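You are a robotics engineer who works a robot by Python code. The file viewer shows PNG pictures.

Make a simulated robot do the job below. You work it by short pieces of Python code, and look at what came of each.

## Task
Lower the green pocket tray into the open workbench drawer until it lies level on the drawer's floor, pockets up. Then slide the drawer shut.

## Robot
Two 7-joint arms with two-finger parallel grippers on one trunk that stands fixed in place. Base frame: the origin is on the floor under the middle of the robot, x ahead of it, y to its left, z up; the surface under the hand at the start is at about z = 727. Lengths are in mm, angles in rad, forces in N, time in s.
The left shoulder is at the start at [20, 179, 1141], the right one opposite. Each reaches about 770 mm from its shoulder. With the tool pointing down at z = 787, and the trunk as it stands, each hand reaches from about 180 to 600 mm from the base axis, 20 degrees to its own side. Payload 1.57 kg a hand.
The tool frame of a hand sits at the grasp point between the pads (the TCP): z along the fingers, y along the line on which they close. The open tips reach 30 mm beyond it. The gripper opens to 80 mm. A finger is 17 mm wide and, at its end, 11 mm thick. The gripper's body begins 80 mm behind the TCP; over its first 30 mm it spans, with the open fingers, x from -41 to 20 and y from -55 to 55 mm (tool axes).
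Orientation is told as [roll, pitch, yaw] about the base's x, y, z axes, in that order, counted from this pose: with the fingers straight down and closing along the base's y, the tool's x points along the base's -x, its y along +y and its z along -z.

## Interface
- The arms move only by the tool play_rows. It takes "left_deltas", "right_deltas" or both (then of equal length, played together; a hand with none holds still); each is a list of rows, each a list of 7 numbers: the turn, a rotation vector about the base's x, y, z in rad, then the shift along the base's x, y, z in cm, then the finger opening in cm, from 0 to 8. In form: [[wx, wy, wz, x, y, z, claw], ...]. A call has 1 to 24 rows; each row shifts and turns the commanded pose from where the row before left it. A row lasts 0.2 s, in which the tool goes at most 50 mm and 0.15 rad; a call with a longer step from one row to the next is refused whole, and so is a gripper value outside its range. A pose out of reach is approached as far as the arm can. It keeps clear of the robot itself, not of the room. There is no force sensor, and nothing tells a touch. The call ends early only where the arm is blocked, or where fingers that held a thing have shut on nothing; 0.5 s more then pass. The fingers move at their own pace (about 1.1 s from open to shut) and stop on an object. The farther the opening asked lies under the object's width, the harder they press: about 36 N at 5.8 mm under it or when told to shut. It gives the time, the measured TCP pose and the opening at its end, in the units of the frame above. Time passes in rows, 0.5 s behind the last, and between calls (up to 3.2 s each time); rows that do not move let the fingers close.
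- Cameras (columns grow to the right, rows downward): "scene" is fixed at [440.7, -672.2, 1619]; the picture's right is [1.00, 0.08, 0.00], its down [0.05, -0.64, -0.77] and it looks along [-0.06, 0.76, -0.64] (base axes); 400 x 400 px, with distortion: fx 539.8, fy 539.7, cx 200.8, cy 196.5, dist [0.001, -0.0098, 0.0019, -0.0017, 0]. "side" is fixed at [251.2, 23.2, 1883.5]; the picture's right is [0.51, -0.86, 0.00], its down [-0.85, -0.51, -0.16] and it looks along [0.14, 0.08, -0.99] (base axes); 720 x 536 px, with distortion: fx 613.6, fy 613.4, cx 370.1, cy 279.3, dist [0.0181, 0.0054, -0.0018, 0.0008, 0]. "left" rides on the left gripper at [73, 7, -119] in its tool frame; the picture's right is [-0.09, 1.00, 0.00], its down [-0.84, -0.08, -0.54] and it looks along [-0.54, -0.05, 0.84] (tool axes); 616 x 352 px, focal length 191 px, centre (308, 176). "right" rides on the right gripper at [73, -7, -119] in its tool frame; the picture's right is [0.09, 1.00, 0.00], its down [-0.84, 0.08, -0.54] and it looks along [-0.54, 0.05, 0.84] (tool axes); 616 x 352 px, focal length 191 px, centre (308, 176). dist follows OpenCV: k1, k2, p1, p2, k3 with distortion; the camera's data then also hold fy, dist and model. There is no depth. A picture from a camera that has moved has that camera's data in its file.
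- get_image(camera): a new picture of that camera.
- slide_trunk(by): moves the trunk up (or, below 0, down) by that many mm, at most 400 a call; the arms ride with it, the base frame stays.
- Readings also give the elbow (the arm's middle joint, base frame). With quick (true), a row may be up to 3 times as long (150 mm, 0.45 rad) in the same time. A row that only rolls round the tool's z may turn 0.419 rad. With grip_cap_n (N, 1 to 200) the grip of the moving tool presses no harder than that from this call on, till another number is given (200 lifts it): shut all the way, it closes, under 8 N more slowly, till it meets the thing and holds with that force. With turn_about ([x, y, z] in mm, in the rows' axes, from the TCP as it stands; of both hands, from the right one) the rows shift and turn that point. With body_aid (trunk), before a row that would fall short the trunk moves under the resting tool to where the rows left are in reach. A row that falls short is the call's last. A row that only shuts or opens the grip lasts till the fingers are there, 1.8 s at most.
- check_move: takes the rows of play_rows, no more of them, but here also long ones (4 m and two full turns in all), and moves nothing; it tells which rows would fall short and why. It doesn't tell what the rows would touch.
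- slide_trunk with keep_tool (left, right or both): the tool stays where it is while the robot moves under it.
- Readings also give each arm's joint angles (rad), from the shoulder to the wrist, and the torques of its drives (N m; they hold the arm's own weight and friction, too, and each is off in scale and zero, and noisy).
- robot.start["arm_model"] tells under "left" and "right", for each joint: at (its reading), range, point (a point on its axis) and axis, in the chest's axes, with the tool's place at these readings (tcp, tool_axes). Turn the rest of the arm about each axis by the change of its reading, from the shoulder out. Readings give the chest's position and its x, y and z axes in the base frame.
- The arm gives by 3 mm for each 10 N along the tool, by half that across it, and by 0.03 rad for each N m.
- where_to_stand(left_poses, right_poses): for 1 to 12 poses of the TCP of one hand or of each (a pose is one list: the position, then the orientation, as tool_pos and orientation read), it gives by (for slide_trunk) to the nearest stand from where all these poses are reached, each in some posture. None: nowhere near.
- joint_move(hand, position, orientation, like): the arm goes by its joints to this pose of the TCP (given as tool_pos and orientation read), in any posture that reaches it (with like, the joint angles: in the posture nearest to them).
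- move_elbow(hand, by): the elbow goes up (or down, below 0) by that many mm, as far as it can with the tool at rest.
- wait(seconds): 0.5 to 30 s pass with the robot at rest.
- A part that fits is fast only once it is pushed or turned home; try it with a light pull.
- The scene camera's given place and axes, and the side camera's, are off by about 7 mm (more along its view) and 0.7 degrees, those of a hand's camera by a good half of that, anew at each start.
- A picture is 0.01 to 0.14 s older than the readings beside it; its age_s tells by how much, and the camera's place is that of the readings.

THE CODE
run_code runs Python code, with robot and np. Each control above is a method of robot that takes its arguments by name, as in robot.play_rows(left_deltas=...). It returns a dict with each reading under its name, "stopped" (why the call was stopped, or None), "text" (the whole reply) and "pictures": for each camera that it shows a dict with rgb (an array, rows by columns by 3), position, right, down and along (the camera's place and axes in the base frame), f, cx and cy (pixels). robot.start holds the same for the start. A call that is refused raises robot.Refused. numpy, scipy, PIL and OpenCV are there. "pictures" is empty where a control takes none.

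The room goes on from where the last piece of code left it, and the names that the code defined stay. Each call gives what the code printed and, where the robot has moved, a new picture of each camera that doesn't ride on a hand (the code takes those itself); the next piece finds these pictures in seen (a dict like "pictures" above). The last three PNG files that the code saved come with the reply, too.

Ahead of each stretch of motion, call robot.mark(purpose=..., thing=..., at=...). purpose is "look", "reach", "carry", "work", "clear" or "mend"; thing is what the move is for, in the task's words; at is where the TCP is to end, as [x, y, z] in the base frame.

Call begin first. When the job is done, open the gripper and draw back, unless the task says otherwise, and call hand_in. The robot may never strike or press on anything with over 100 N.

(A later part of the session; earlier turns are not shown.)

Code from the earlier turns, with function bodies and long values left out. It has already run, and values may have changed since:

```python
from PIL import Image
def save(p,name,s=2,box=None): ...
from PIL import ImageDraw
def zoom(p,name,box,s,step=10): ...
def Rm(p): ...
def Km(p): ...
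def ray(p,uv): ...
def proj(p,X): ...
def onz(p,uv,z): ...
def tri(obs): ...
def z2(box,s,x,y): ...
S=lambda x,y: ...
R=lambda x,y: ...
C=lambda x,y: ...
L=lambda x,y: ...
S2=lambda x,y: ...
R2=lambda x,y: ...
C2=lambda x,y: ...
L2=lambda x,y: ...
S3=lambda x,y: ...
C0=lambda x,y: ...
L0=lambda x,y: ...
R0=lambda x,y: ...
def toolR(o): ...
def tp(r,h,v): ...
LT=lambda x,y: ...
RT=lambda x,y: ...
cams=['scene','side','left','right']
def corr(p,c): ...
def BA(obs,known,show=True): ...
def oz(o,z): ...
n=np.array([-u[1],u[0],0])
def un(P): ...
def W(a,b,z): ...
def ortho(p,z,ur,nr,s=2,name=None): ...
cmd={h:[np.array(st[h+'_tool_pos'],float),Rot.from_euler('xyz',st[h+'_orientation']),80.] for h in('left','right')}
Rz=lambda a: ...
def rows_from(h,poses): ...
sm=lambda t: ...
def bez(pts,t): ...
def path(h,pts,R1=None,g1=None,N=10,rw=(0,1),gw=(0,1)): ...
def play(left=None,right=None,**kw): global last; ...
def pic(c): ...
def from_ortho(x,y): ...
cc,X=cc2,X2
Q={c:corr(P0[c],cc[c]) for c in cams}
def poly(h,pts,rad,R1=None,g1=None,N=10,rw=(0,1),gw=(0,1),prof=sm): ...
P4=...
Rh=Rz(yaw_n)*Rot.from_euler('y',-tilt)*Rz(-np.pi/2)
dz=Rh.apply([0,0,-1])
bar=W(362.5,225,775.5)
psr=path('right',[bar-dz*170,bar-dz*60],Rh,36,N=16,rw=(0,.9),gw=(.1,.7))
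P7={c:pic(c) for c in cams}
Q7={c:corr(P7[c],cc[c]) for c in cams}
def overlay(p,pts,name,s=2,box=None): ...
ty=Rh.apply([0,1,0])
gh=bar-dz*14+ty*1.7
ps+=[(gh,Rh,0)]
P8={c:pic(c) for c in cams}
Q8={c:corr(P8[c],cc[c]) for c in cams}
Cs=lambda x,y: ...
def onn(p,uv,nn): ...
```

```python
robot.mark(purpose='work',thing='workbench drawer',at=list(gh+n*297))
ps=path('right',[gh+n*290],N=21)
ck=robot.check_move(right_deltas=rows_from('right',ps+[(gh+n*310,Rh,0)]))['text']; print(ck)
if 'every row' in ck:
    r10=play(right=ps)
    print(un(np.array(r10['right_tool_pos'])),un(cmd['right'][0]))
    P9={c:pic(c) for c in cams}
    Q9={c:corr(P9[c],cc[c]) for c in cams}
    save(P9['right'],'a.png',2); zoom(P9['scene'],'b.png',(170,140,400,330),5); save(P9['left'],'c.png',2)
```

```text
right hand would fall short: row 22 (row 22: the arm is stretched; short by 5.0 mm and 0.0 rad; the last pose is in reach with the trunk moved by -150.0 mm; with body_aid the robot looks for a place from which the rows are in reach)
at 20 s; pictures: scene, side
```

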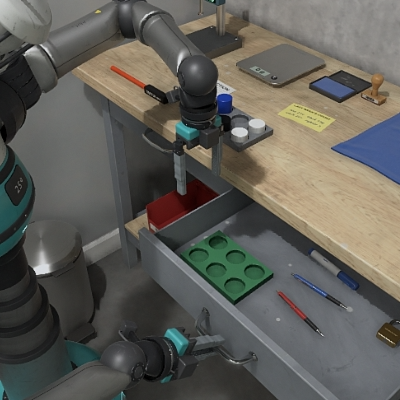

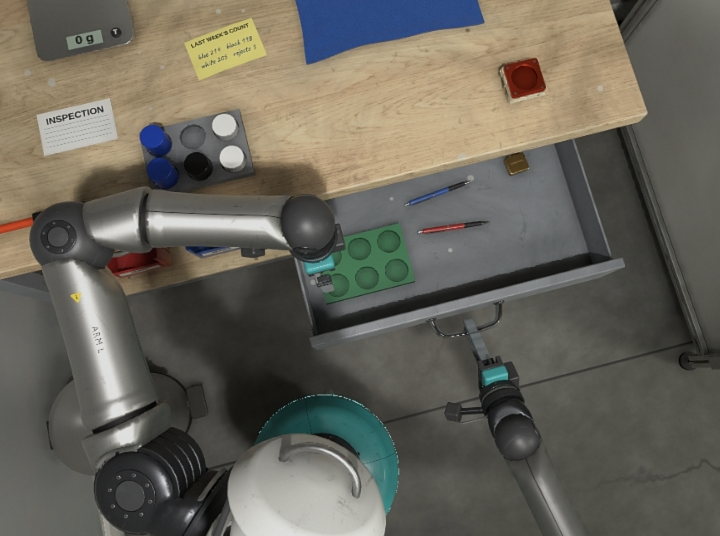

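```python
robot.mark(purpose='work',thing='workbench drawer',at=list(gh+n*297))
rt=robot.slide_trunk(by=-70,keep_tool='both'); print(rt['text'],rt['stopped'])
cur=np.array(rt['right_tool_pos']); print(un(cur),un(gh))
ps=path('right',[gh+n*290],N=21)
ck=robot.check_move(right_deltas=rows_from('right',ps+[(gh+n*312,Rh,0)]))['text']; print(ck)
if 'every row' in ck and np.linalg.norm(cur-gh)<2 and not rt['stopped']:
    r10=play(right=ps)
    print(un(np.array(r10['right_tool_pos'])),un(cmd['right'][0]))
    P9={c:pic(c) for c in cams}
    Q9={c:corr(P9[c],cc[c]) for c in cams}
    save(P9['right'],'a.png',2); zoom(P9['scene'],'b.png',(170,140,400,330),5); save(P9['left'],'c.png',2)
```

```text
t: 21.3
left_tool_pos: [367.1, 178.6, 961.9]
left_orientation: [0.002, 0.0, -0.782]
left_grip_width: 79.6
left_joint angles: [1.967, 0.916, -1.716, 1.951, 1.855, -1.641, 0.246]
left_joint torques: [10.74, -2.41, 6.02, -1.07, -0.03, 0.03, -0.04]
left_elbow: [203.6, 393.6, 1143.3]
right_tool_pos: [408.3, -103.5, 784.6]
right_orientation: [0.959, 0.01, -0.783]
right_grip_width: 11.0
right_joint angles: [0.658, 1.129, -1.147, 2.147, -2.428, 0.49, -1.166]
right_joint torques: [8.8, 4.0, 7.38, 2.48, -0.59, -1.16, -0.26]
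right_elbow: [121.7, -431.3, 961.9]
trunk travel left (down, up): [-124.0, 446.0]
chest position: [0.3, -0.1, 1070.1]
chest axes: [[1.0, 0.0, 0.0], [0.0, 1.0, 0.0], [0.0, 0.0, 1.0]] None
[362.4 214.7 784.6] [362.5 214.5 784.9]
every row is in reach
cmd right [612.838 101.802 784.923] [ 0.96   0.    -0.783]
t: 25.8
left_tool_pos: [367.6, 178.2, 961.2]
left_orientation: [0.002, 0.0, -0.782]
left_grip_width: 79.6
left_joint angles: [1.967, 0.916, -1.716, 1.953, 1.854, -1.639, 0.248]
left_joint torques: [10.13, -1.91, 5.89, -1.43, -0.06, 0.07, -0.1]
left_elbow: [205.1, 394.5, 1142.7]
right_tool_pos: [613.3, 101.2, 784.7]
right_orientation: [0.963, 0.006, -0.786]
right_grip_width: 11.0
right_joint angles: [1.089, 0.124, -1.255, 0.942, -2.061, 0.515, -1.609]
right_joint torques: [14.69, -2.94, 4.56, 3.38, 0.09, -0.5, -0.44]
right_elbow: [285.0, -187.1, 942.9]
right joints allow a turn about the tool's z of: [4.014, -3.142]
trunk travel left (down, up): [-124.0, 446.0]
chest position: [0.6, -0.1, 1070.4]
chest axes: [[1.0, 0.0, -0.0003], [0.0, 1.0, 0.0], [0.0003, 0.0, 1.0]] None
[363.3 504.4 784.7] [362.5 504.5 784.9]
at 26 s; pictures: scene, side, a.png, b.png, c.png
```

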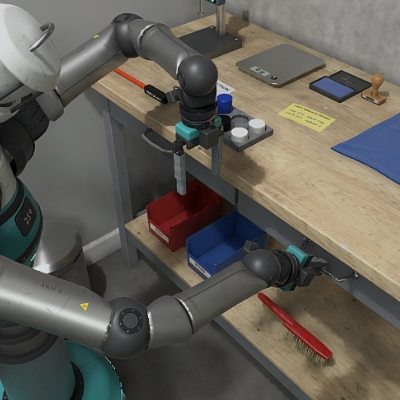

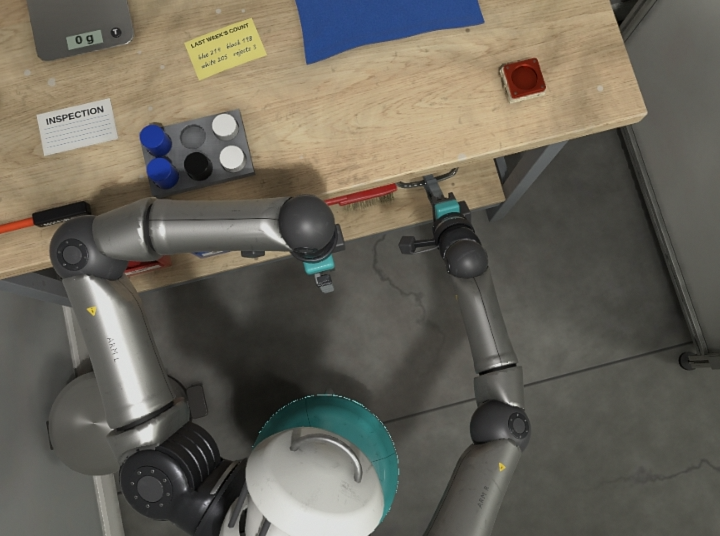

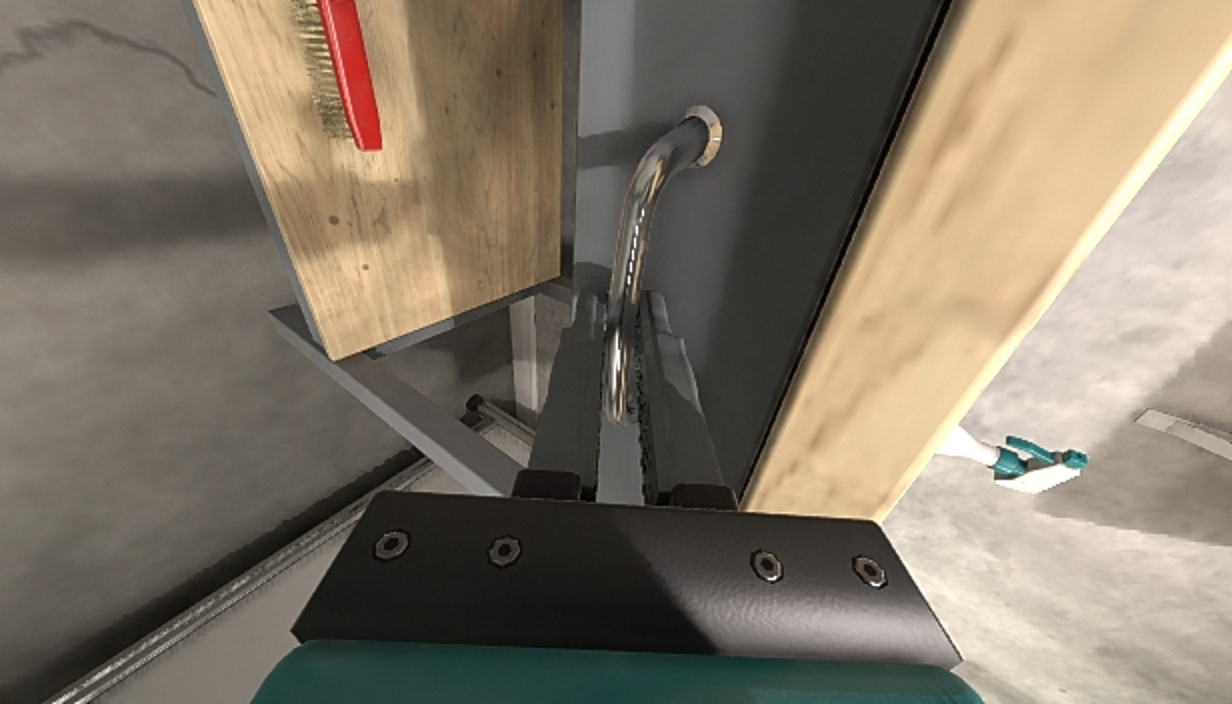

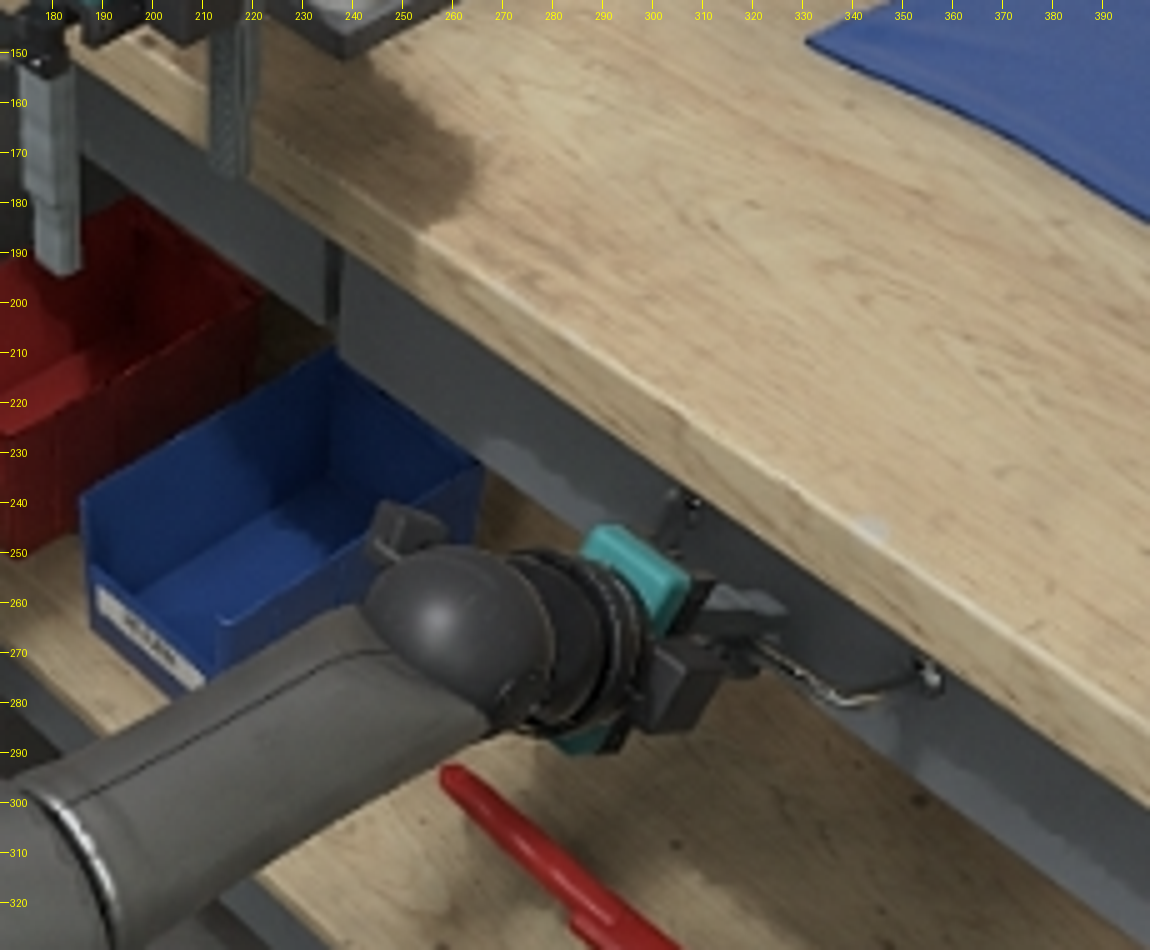

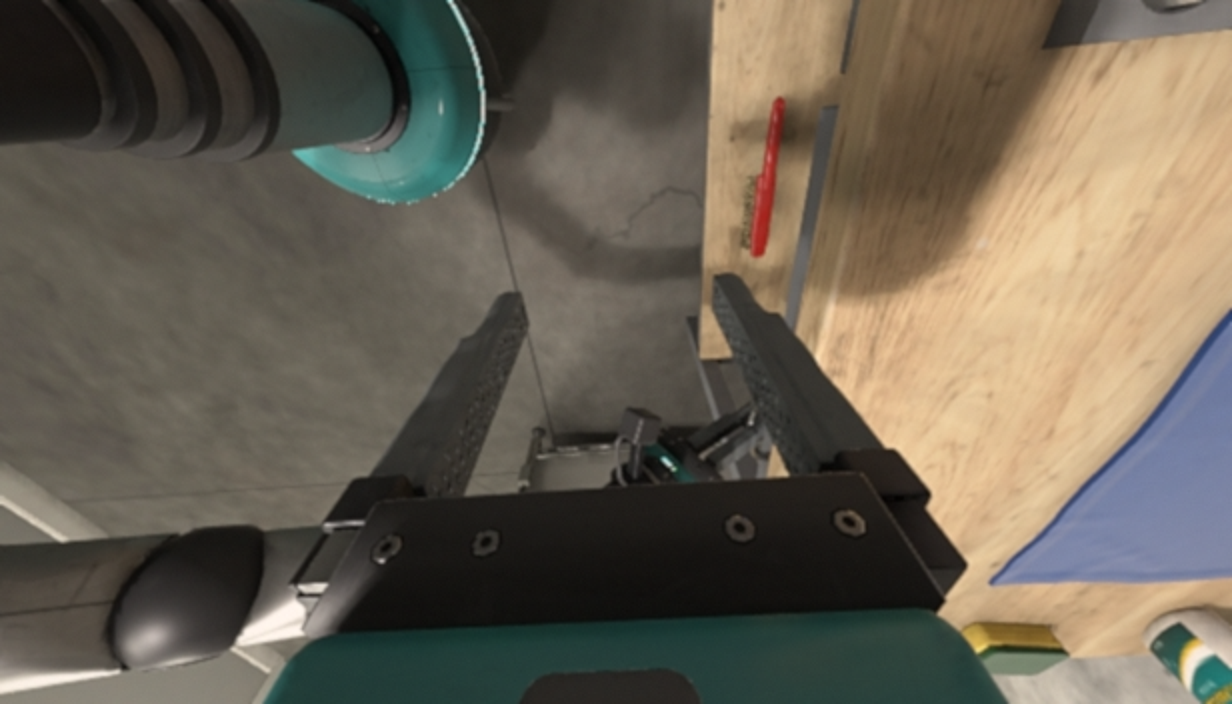

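```python
def fronts(Qx,name):
    ims=[ortho(Qx[c],716,(-20,180),(520,600),7) for c in ['scene','left']]
    im=Image.new('RGB',(1400,1120)); [im.paste(i,(0,560*k)) for k,i in enumerate(ims)]; im.save(name)
fronts(Q9,'a.png')
```

```text
at 26 s; pictures: a.png
```

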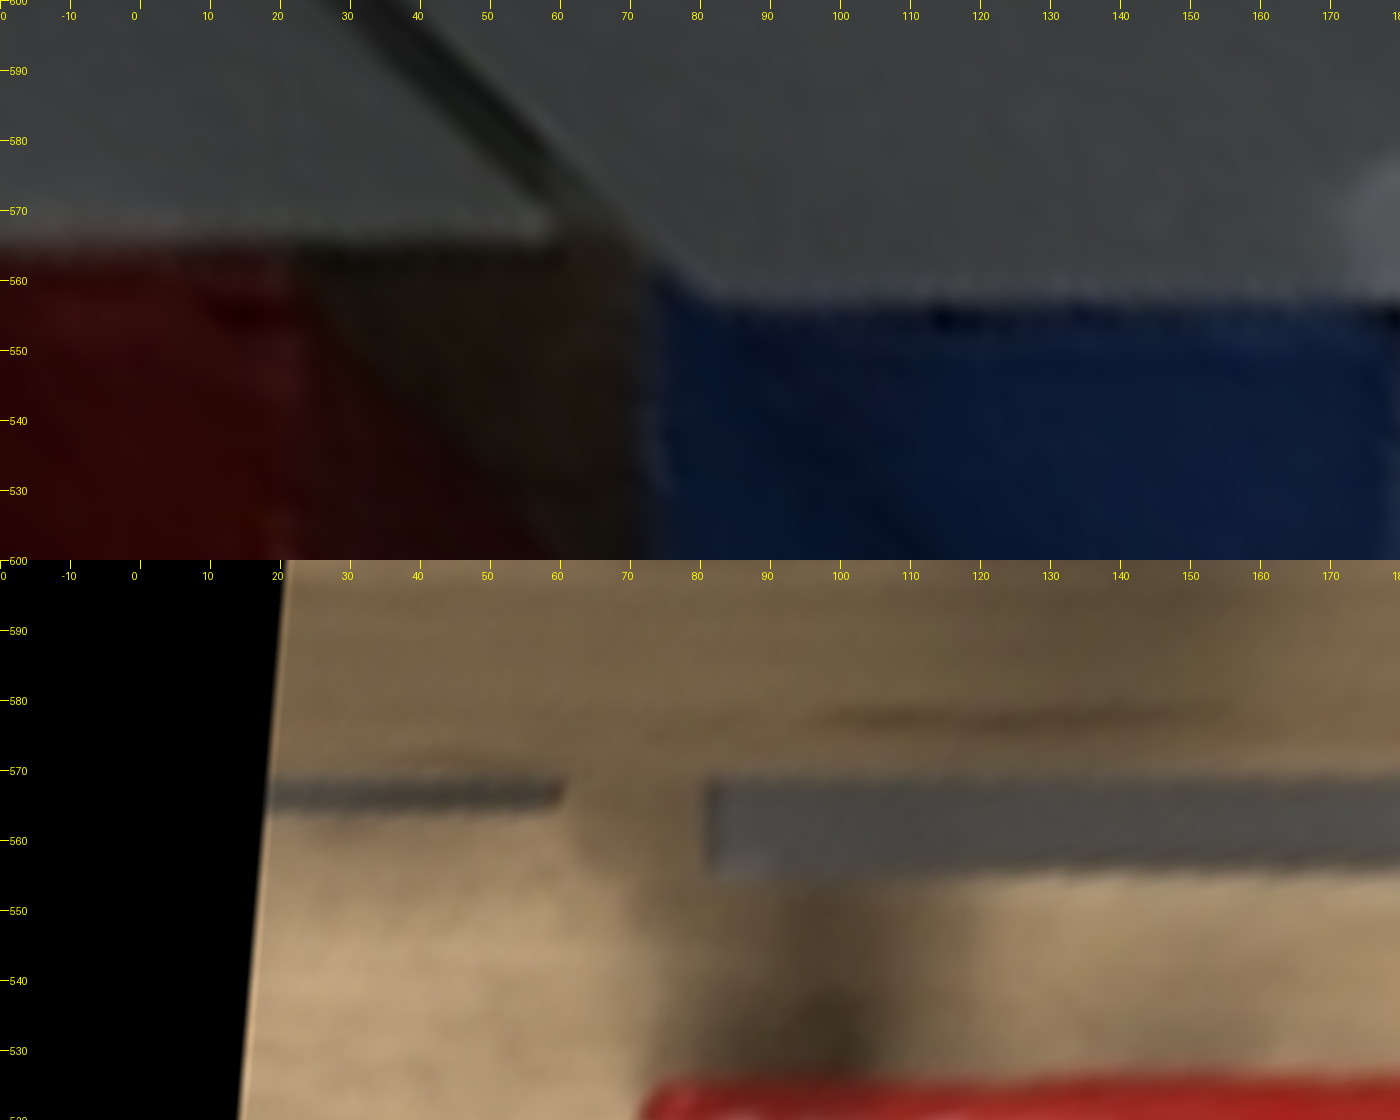

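```python
robot.mark(purpose='work',thing='workbench drawer',at=list(gh+n*299.5))
r11=play(right=path('right',[gh+n*302],N=4))
print(un(np.array(r11['right_tool_pos'])),un(cmd['right'][0]))
P10={c:pic(c) for c in cams}
Q10={c:corr(P10[c],cc[c]) for c in cams}
fronts(Q10,'a.png'); save(P10['right'],'b.png',2)
```

```text
cmd right [621.304 110.306 784.923] [ 0.96   0.    -0.783]
t: 26.7
left_tool_pos: [367.1, 177.8, 961.5]
left_orientation: [0.002, 0.0, -0.782]
left_grip_width: 79.6
left_joint angles: [1.967, 0.916, -1.716, 1.953, 1.854, -1.639, 0.248]
left_joint torques: [10.09, -2.02, 5.91, -1.09, -0.08, 0.06, -0.09]
left_elbow: [205.1, 394.5, 1142.7]
right_tool_pos: [619.6, 107.6, 784.5]
right_orientation: [0.963, 0.006, -0.786]
right_grip_width: 11.0
right_joint angles: [1.103, 0.075, -1.251, 0.859, -2.009, 0.503, -1.674]
right_joint torques: [16.37, -4.69, 4.97, 3.45, 0.12, -1.18, -0.43]
right_elbow: [285.5, -176.7, 944.8]
right joints allow a turn about the tool's z of: [4.363, -1.396]
trunk travel left (down, up): [-124.0, 446.0]
chest position: [0.1, -0.6, 1070.4]
chest axes: [[1.0, 0.0, 0.0002], [0.0, 1.0, 0.0005], [-0.0002, -0.0005, 1.0]] None
[363.2 513.4 784.5] [362.5 516.5 784.9]
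at 27 s; pictures: scene, side, a.png, b.png
```

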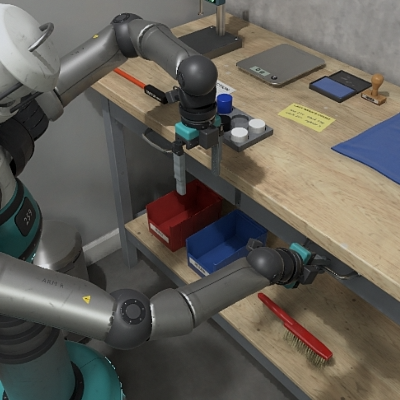

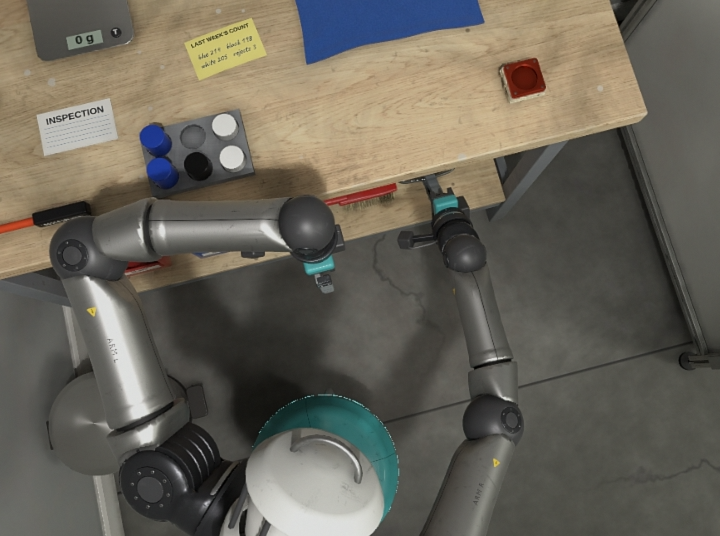

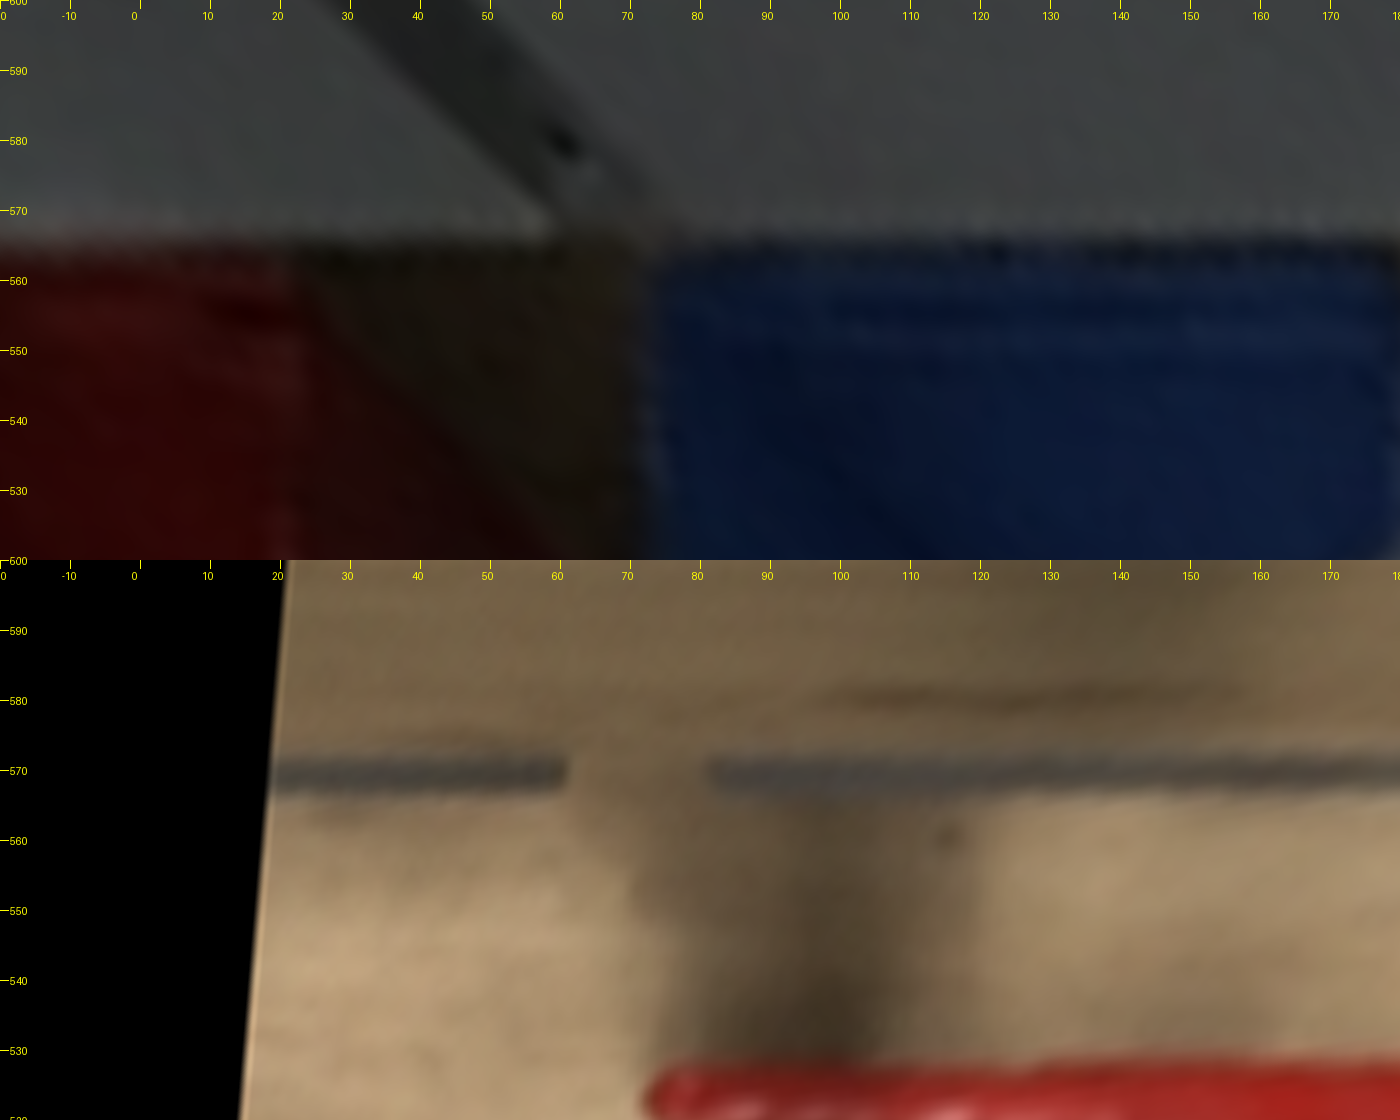

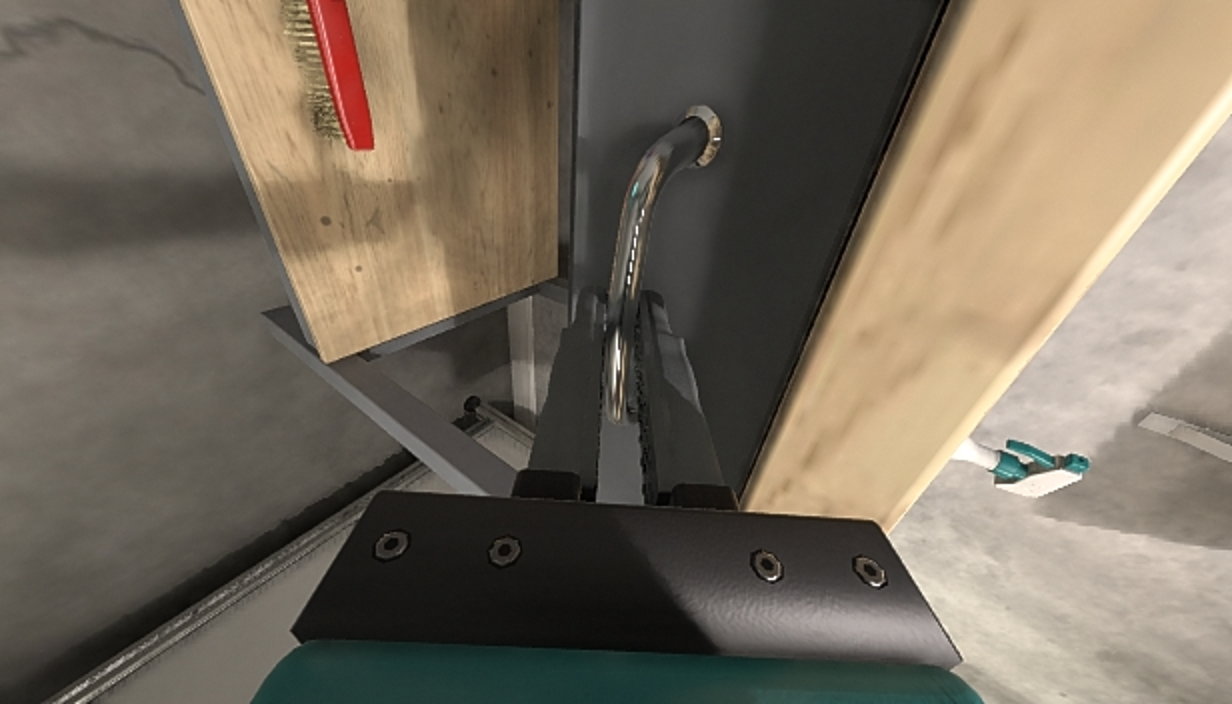

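```python
p1=gh+n*299.5; end=p1-dz*60-n*85
robot.mark(purpose='clear',thing='workbench drawer handle',at=list(end))
first=[(cmd['right'][0].copy(),Rh,24)]
keep=list(cmd['right']); cmd['right'][2]=24
ps=path('right',[p1-dz*60,end],Rh,80,N=9,gw=(.5,1))
cmd['right']=keep
for p,Rr,gg in ps: print(un(p),'bar in tool y,z',round((bar+ty*1.7+n*299-p)@ty,1),round((bar+n*299-p)@dz,1),gg)
r12=play(right=first+ps)
P11={c:pic(c) for c in cams}
Q11={c:corr(P11[c],cc[c]) for c in cams}
fronts(Q11,'a.png'); save(P11['right'],'b.png',2)
```

```text
[362.5 512.4 787.6] bar in tool y,z -1.5 16.4 24.0
[362.5 501.  794.1] bar in tool y,z -0.3 29.5 24.0
[362.5 483.7 802. ] bar in tool y,z 3.1 48.2 24.0
[362.5 462.3 809.2] bar in tool y,z 9.5 69.8 24.0
[362.5 439.2 814.4] bar in tool y,z 18.4 91.8 30.222222222222225
[362.5 416.9 817.6] bar in tool y,z 28.7 111.9 42.666666666666664
[362.5 397.9 818.9] bar in tool y,z 38.5 128.2 55.111111111111114
[362.5 384.8 819.3] bar in tool y,z 45.7 139.2 67.55555555555554
[362.5 379.9 819.3] bar in tool y,z 48.5 143.2 80.0
cmd right [524.897  13.462 819.337] [ 0.96   0.    -0.783]
t: 29.3
left_tool_pos: [367.3, 178.3, 961.3]
left_orientation: [0.002, 0.0, -0.782]
left_grip_width: 79.6
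left_joint angles: [1.967, 0.916, -1.716, 1.953, 1.854, -1.639, 0.248]
left_joint torques: [10.45, -2.31, 6.03, -0.89, -0.1, 0.07, -0.08]
left_elbow: [205.1, 394.5, 1142.7]
right_tool_pos: [524.8, 14.4, 819.6]
right_orientation: [0.962, -0.008, -0.78]
right_grip_width: 79.9
right_joint angles: [0.97, 0.6, -1.203, 1.71, -2.327, 0.703, -1.241]
right_joint torques: [12.18, 0.05, 6.82, 2.29, 0.12, -0.57, -0.01]
right_elbow: [234.5, -320.8, 936.4]
right joints allow a turn about the tool's z of: [4.014, -2.967]
trunk travel left (down, up): [-124.0, 446.0]
chest position: [0.3, -0.1, 1070.4]
chest axes: [[1.0, 0.0, 0.0], [0.0, 1.0, 0.0], [0.0, 0.0, 1.0]] None
at 29 s; pictures: scene, side, a.png, b.png
```

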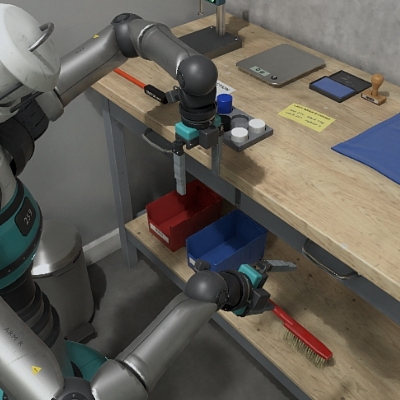

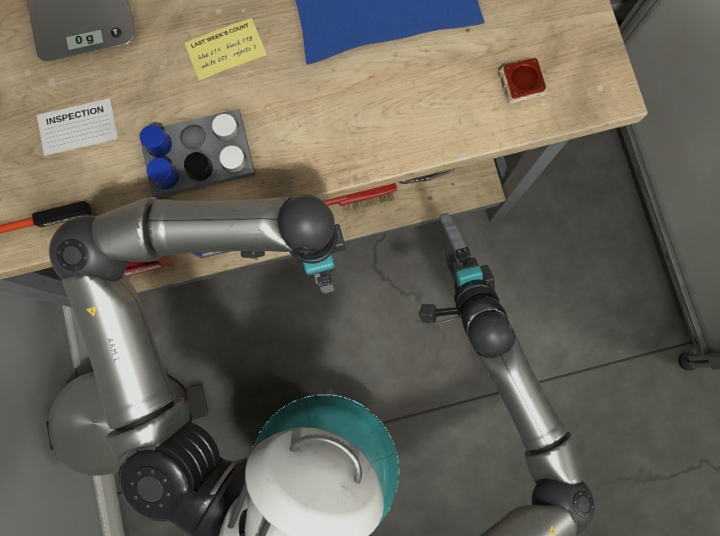

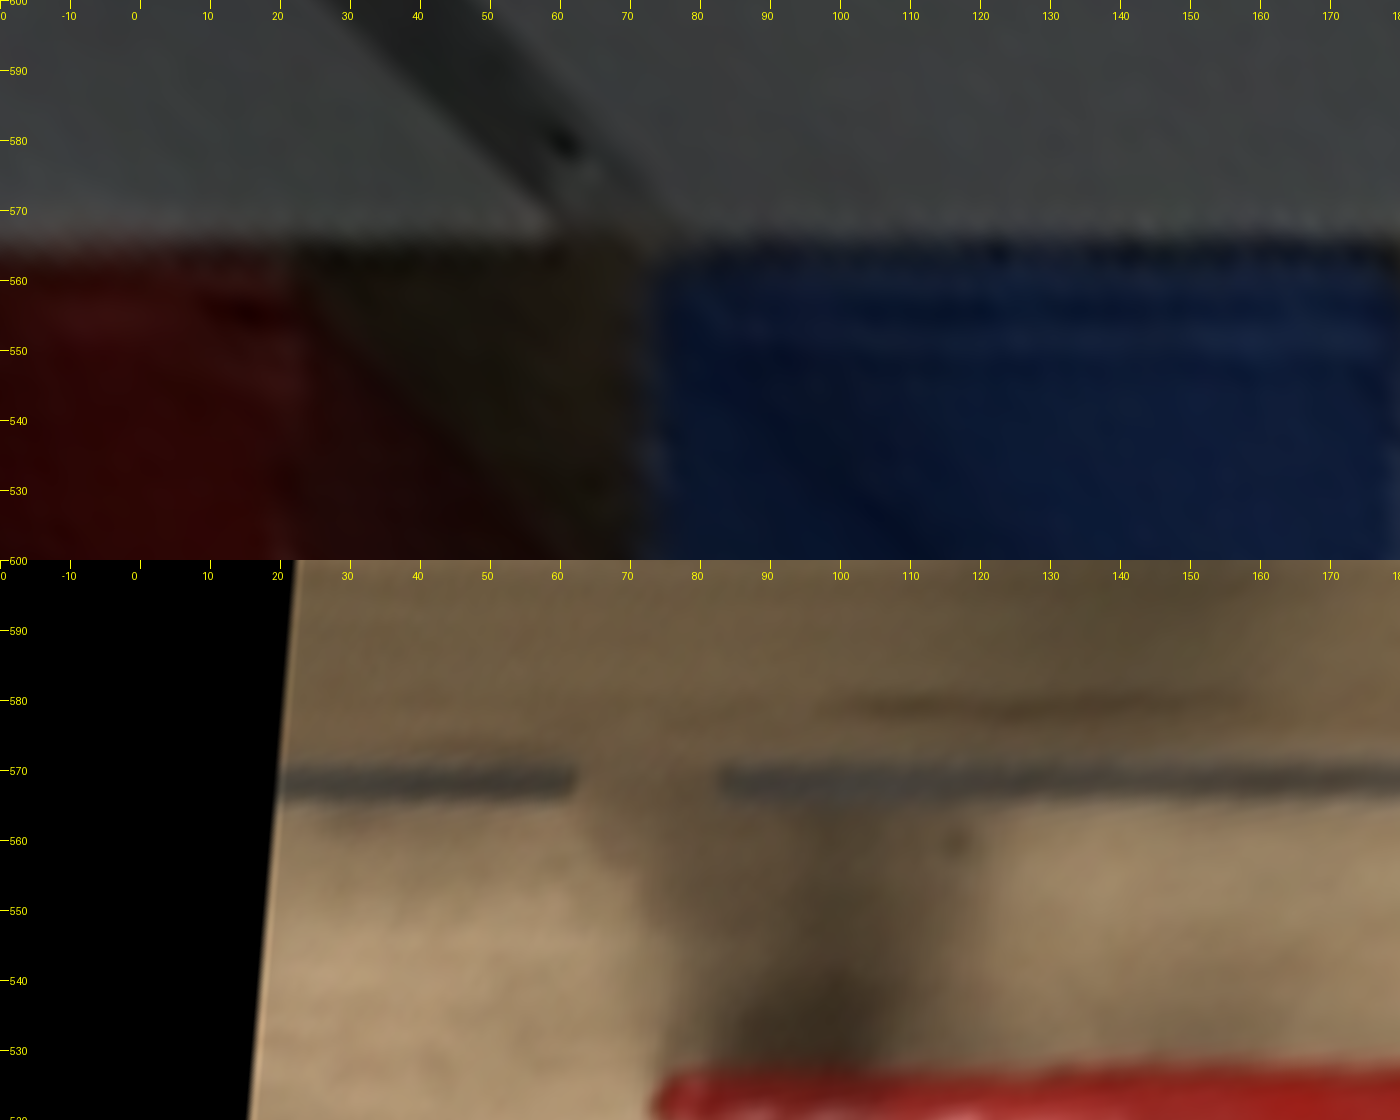

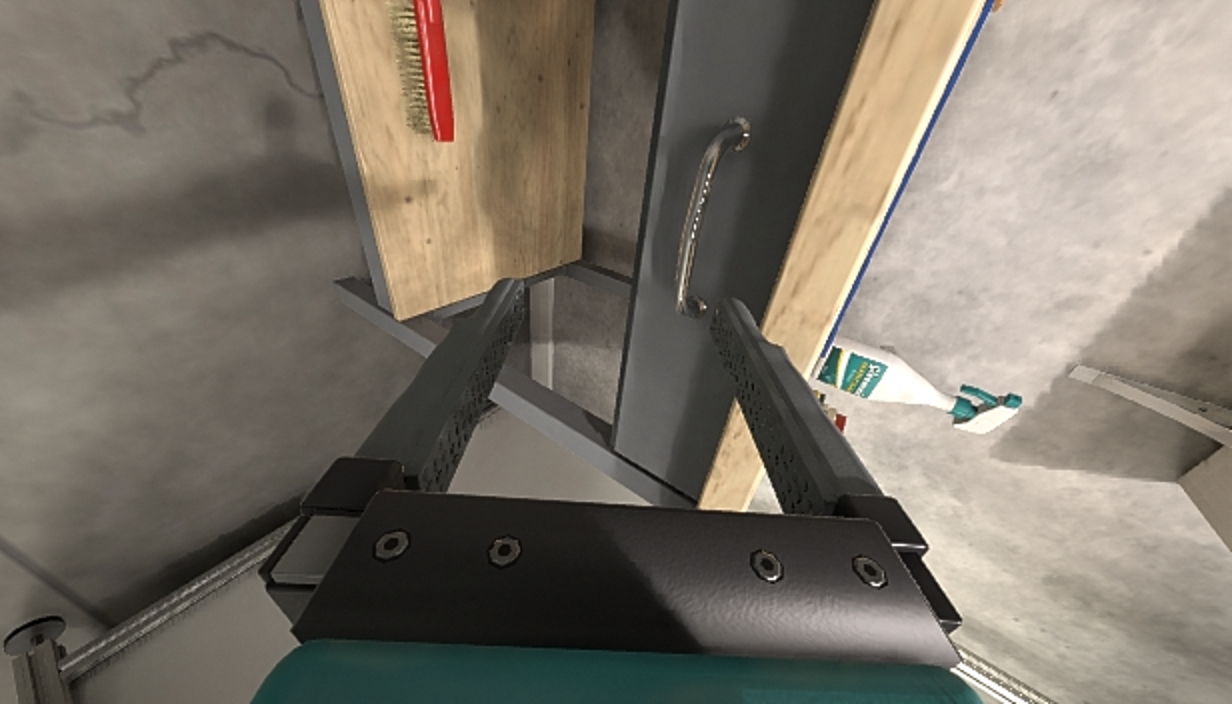

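Request:
hand_in()

```text
Handed in.
```

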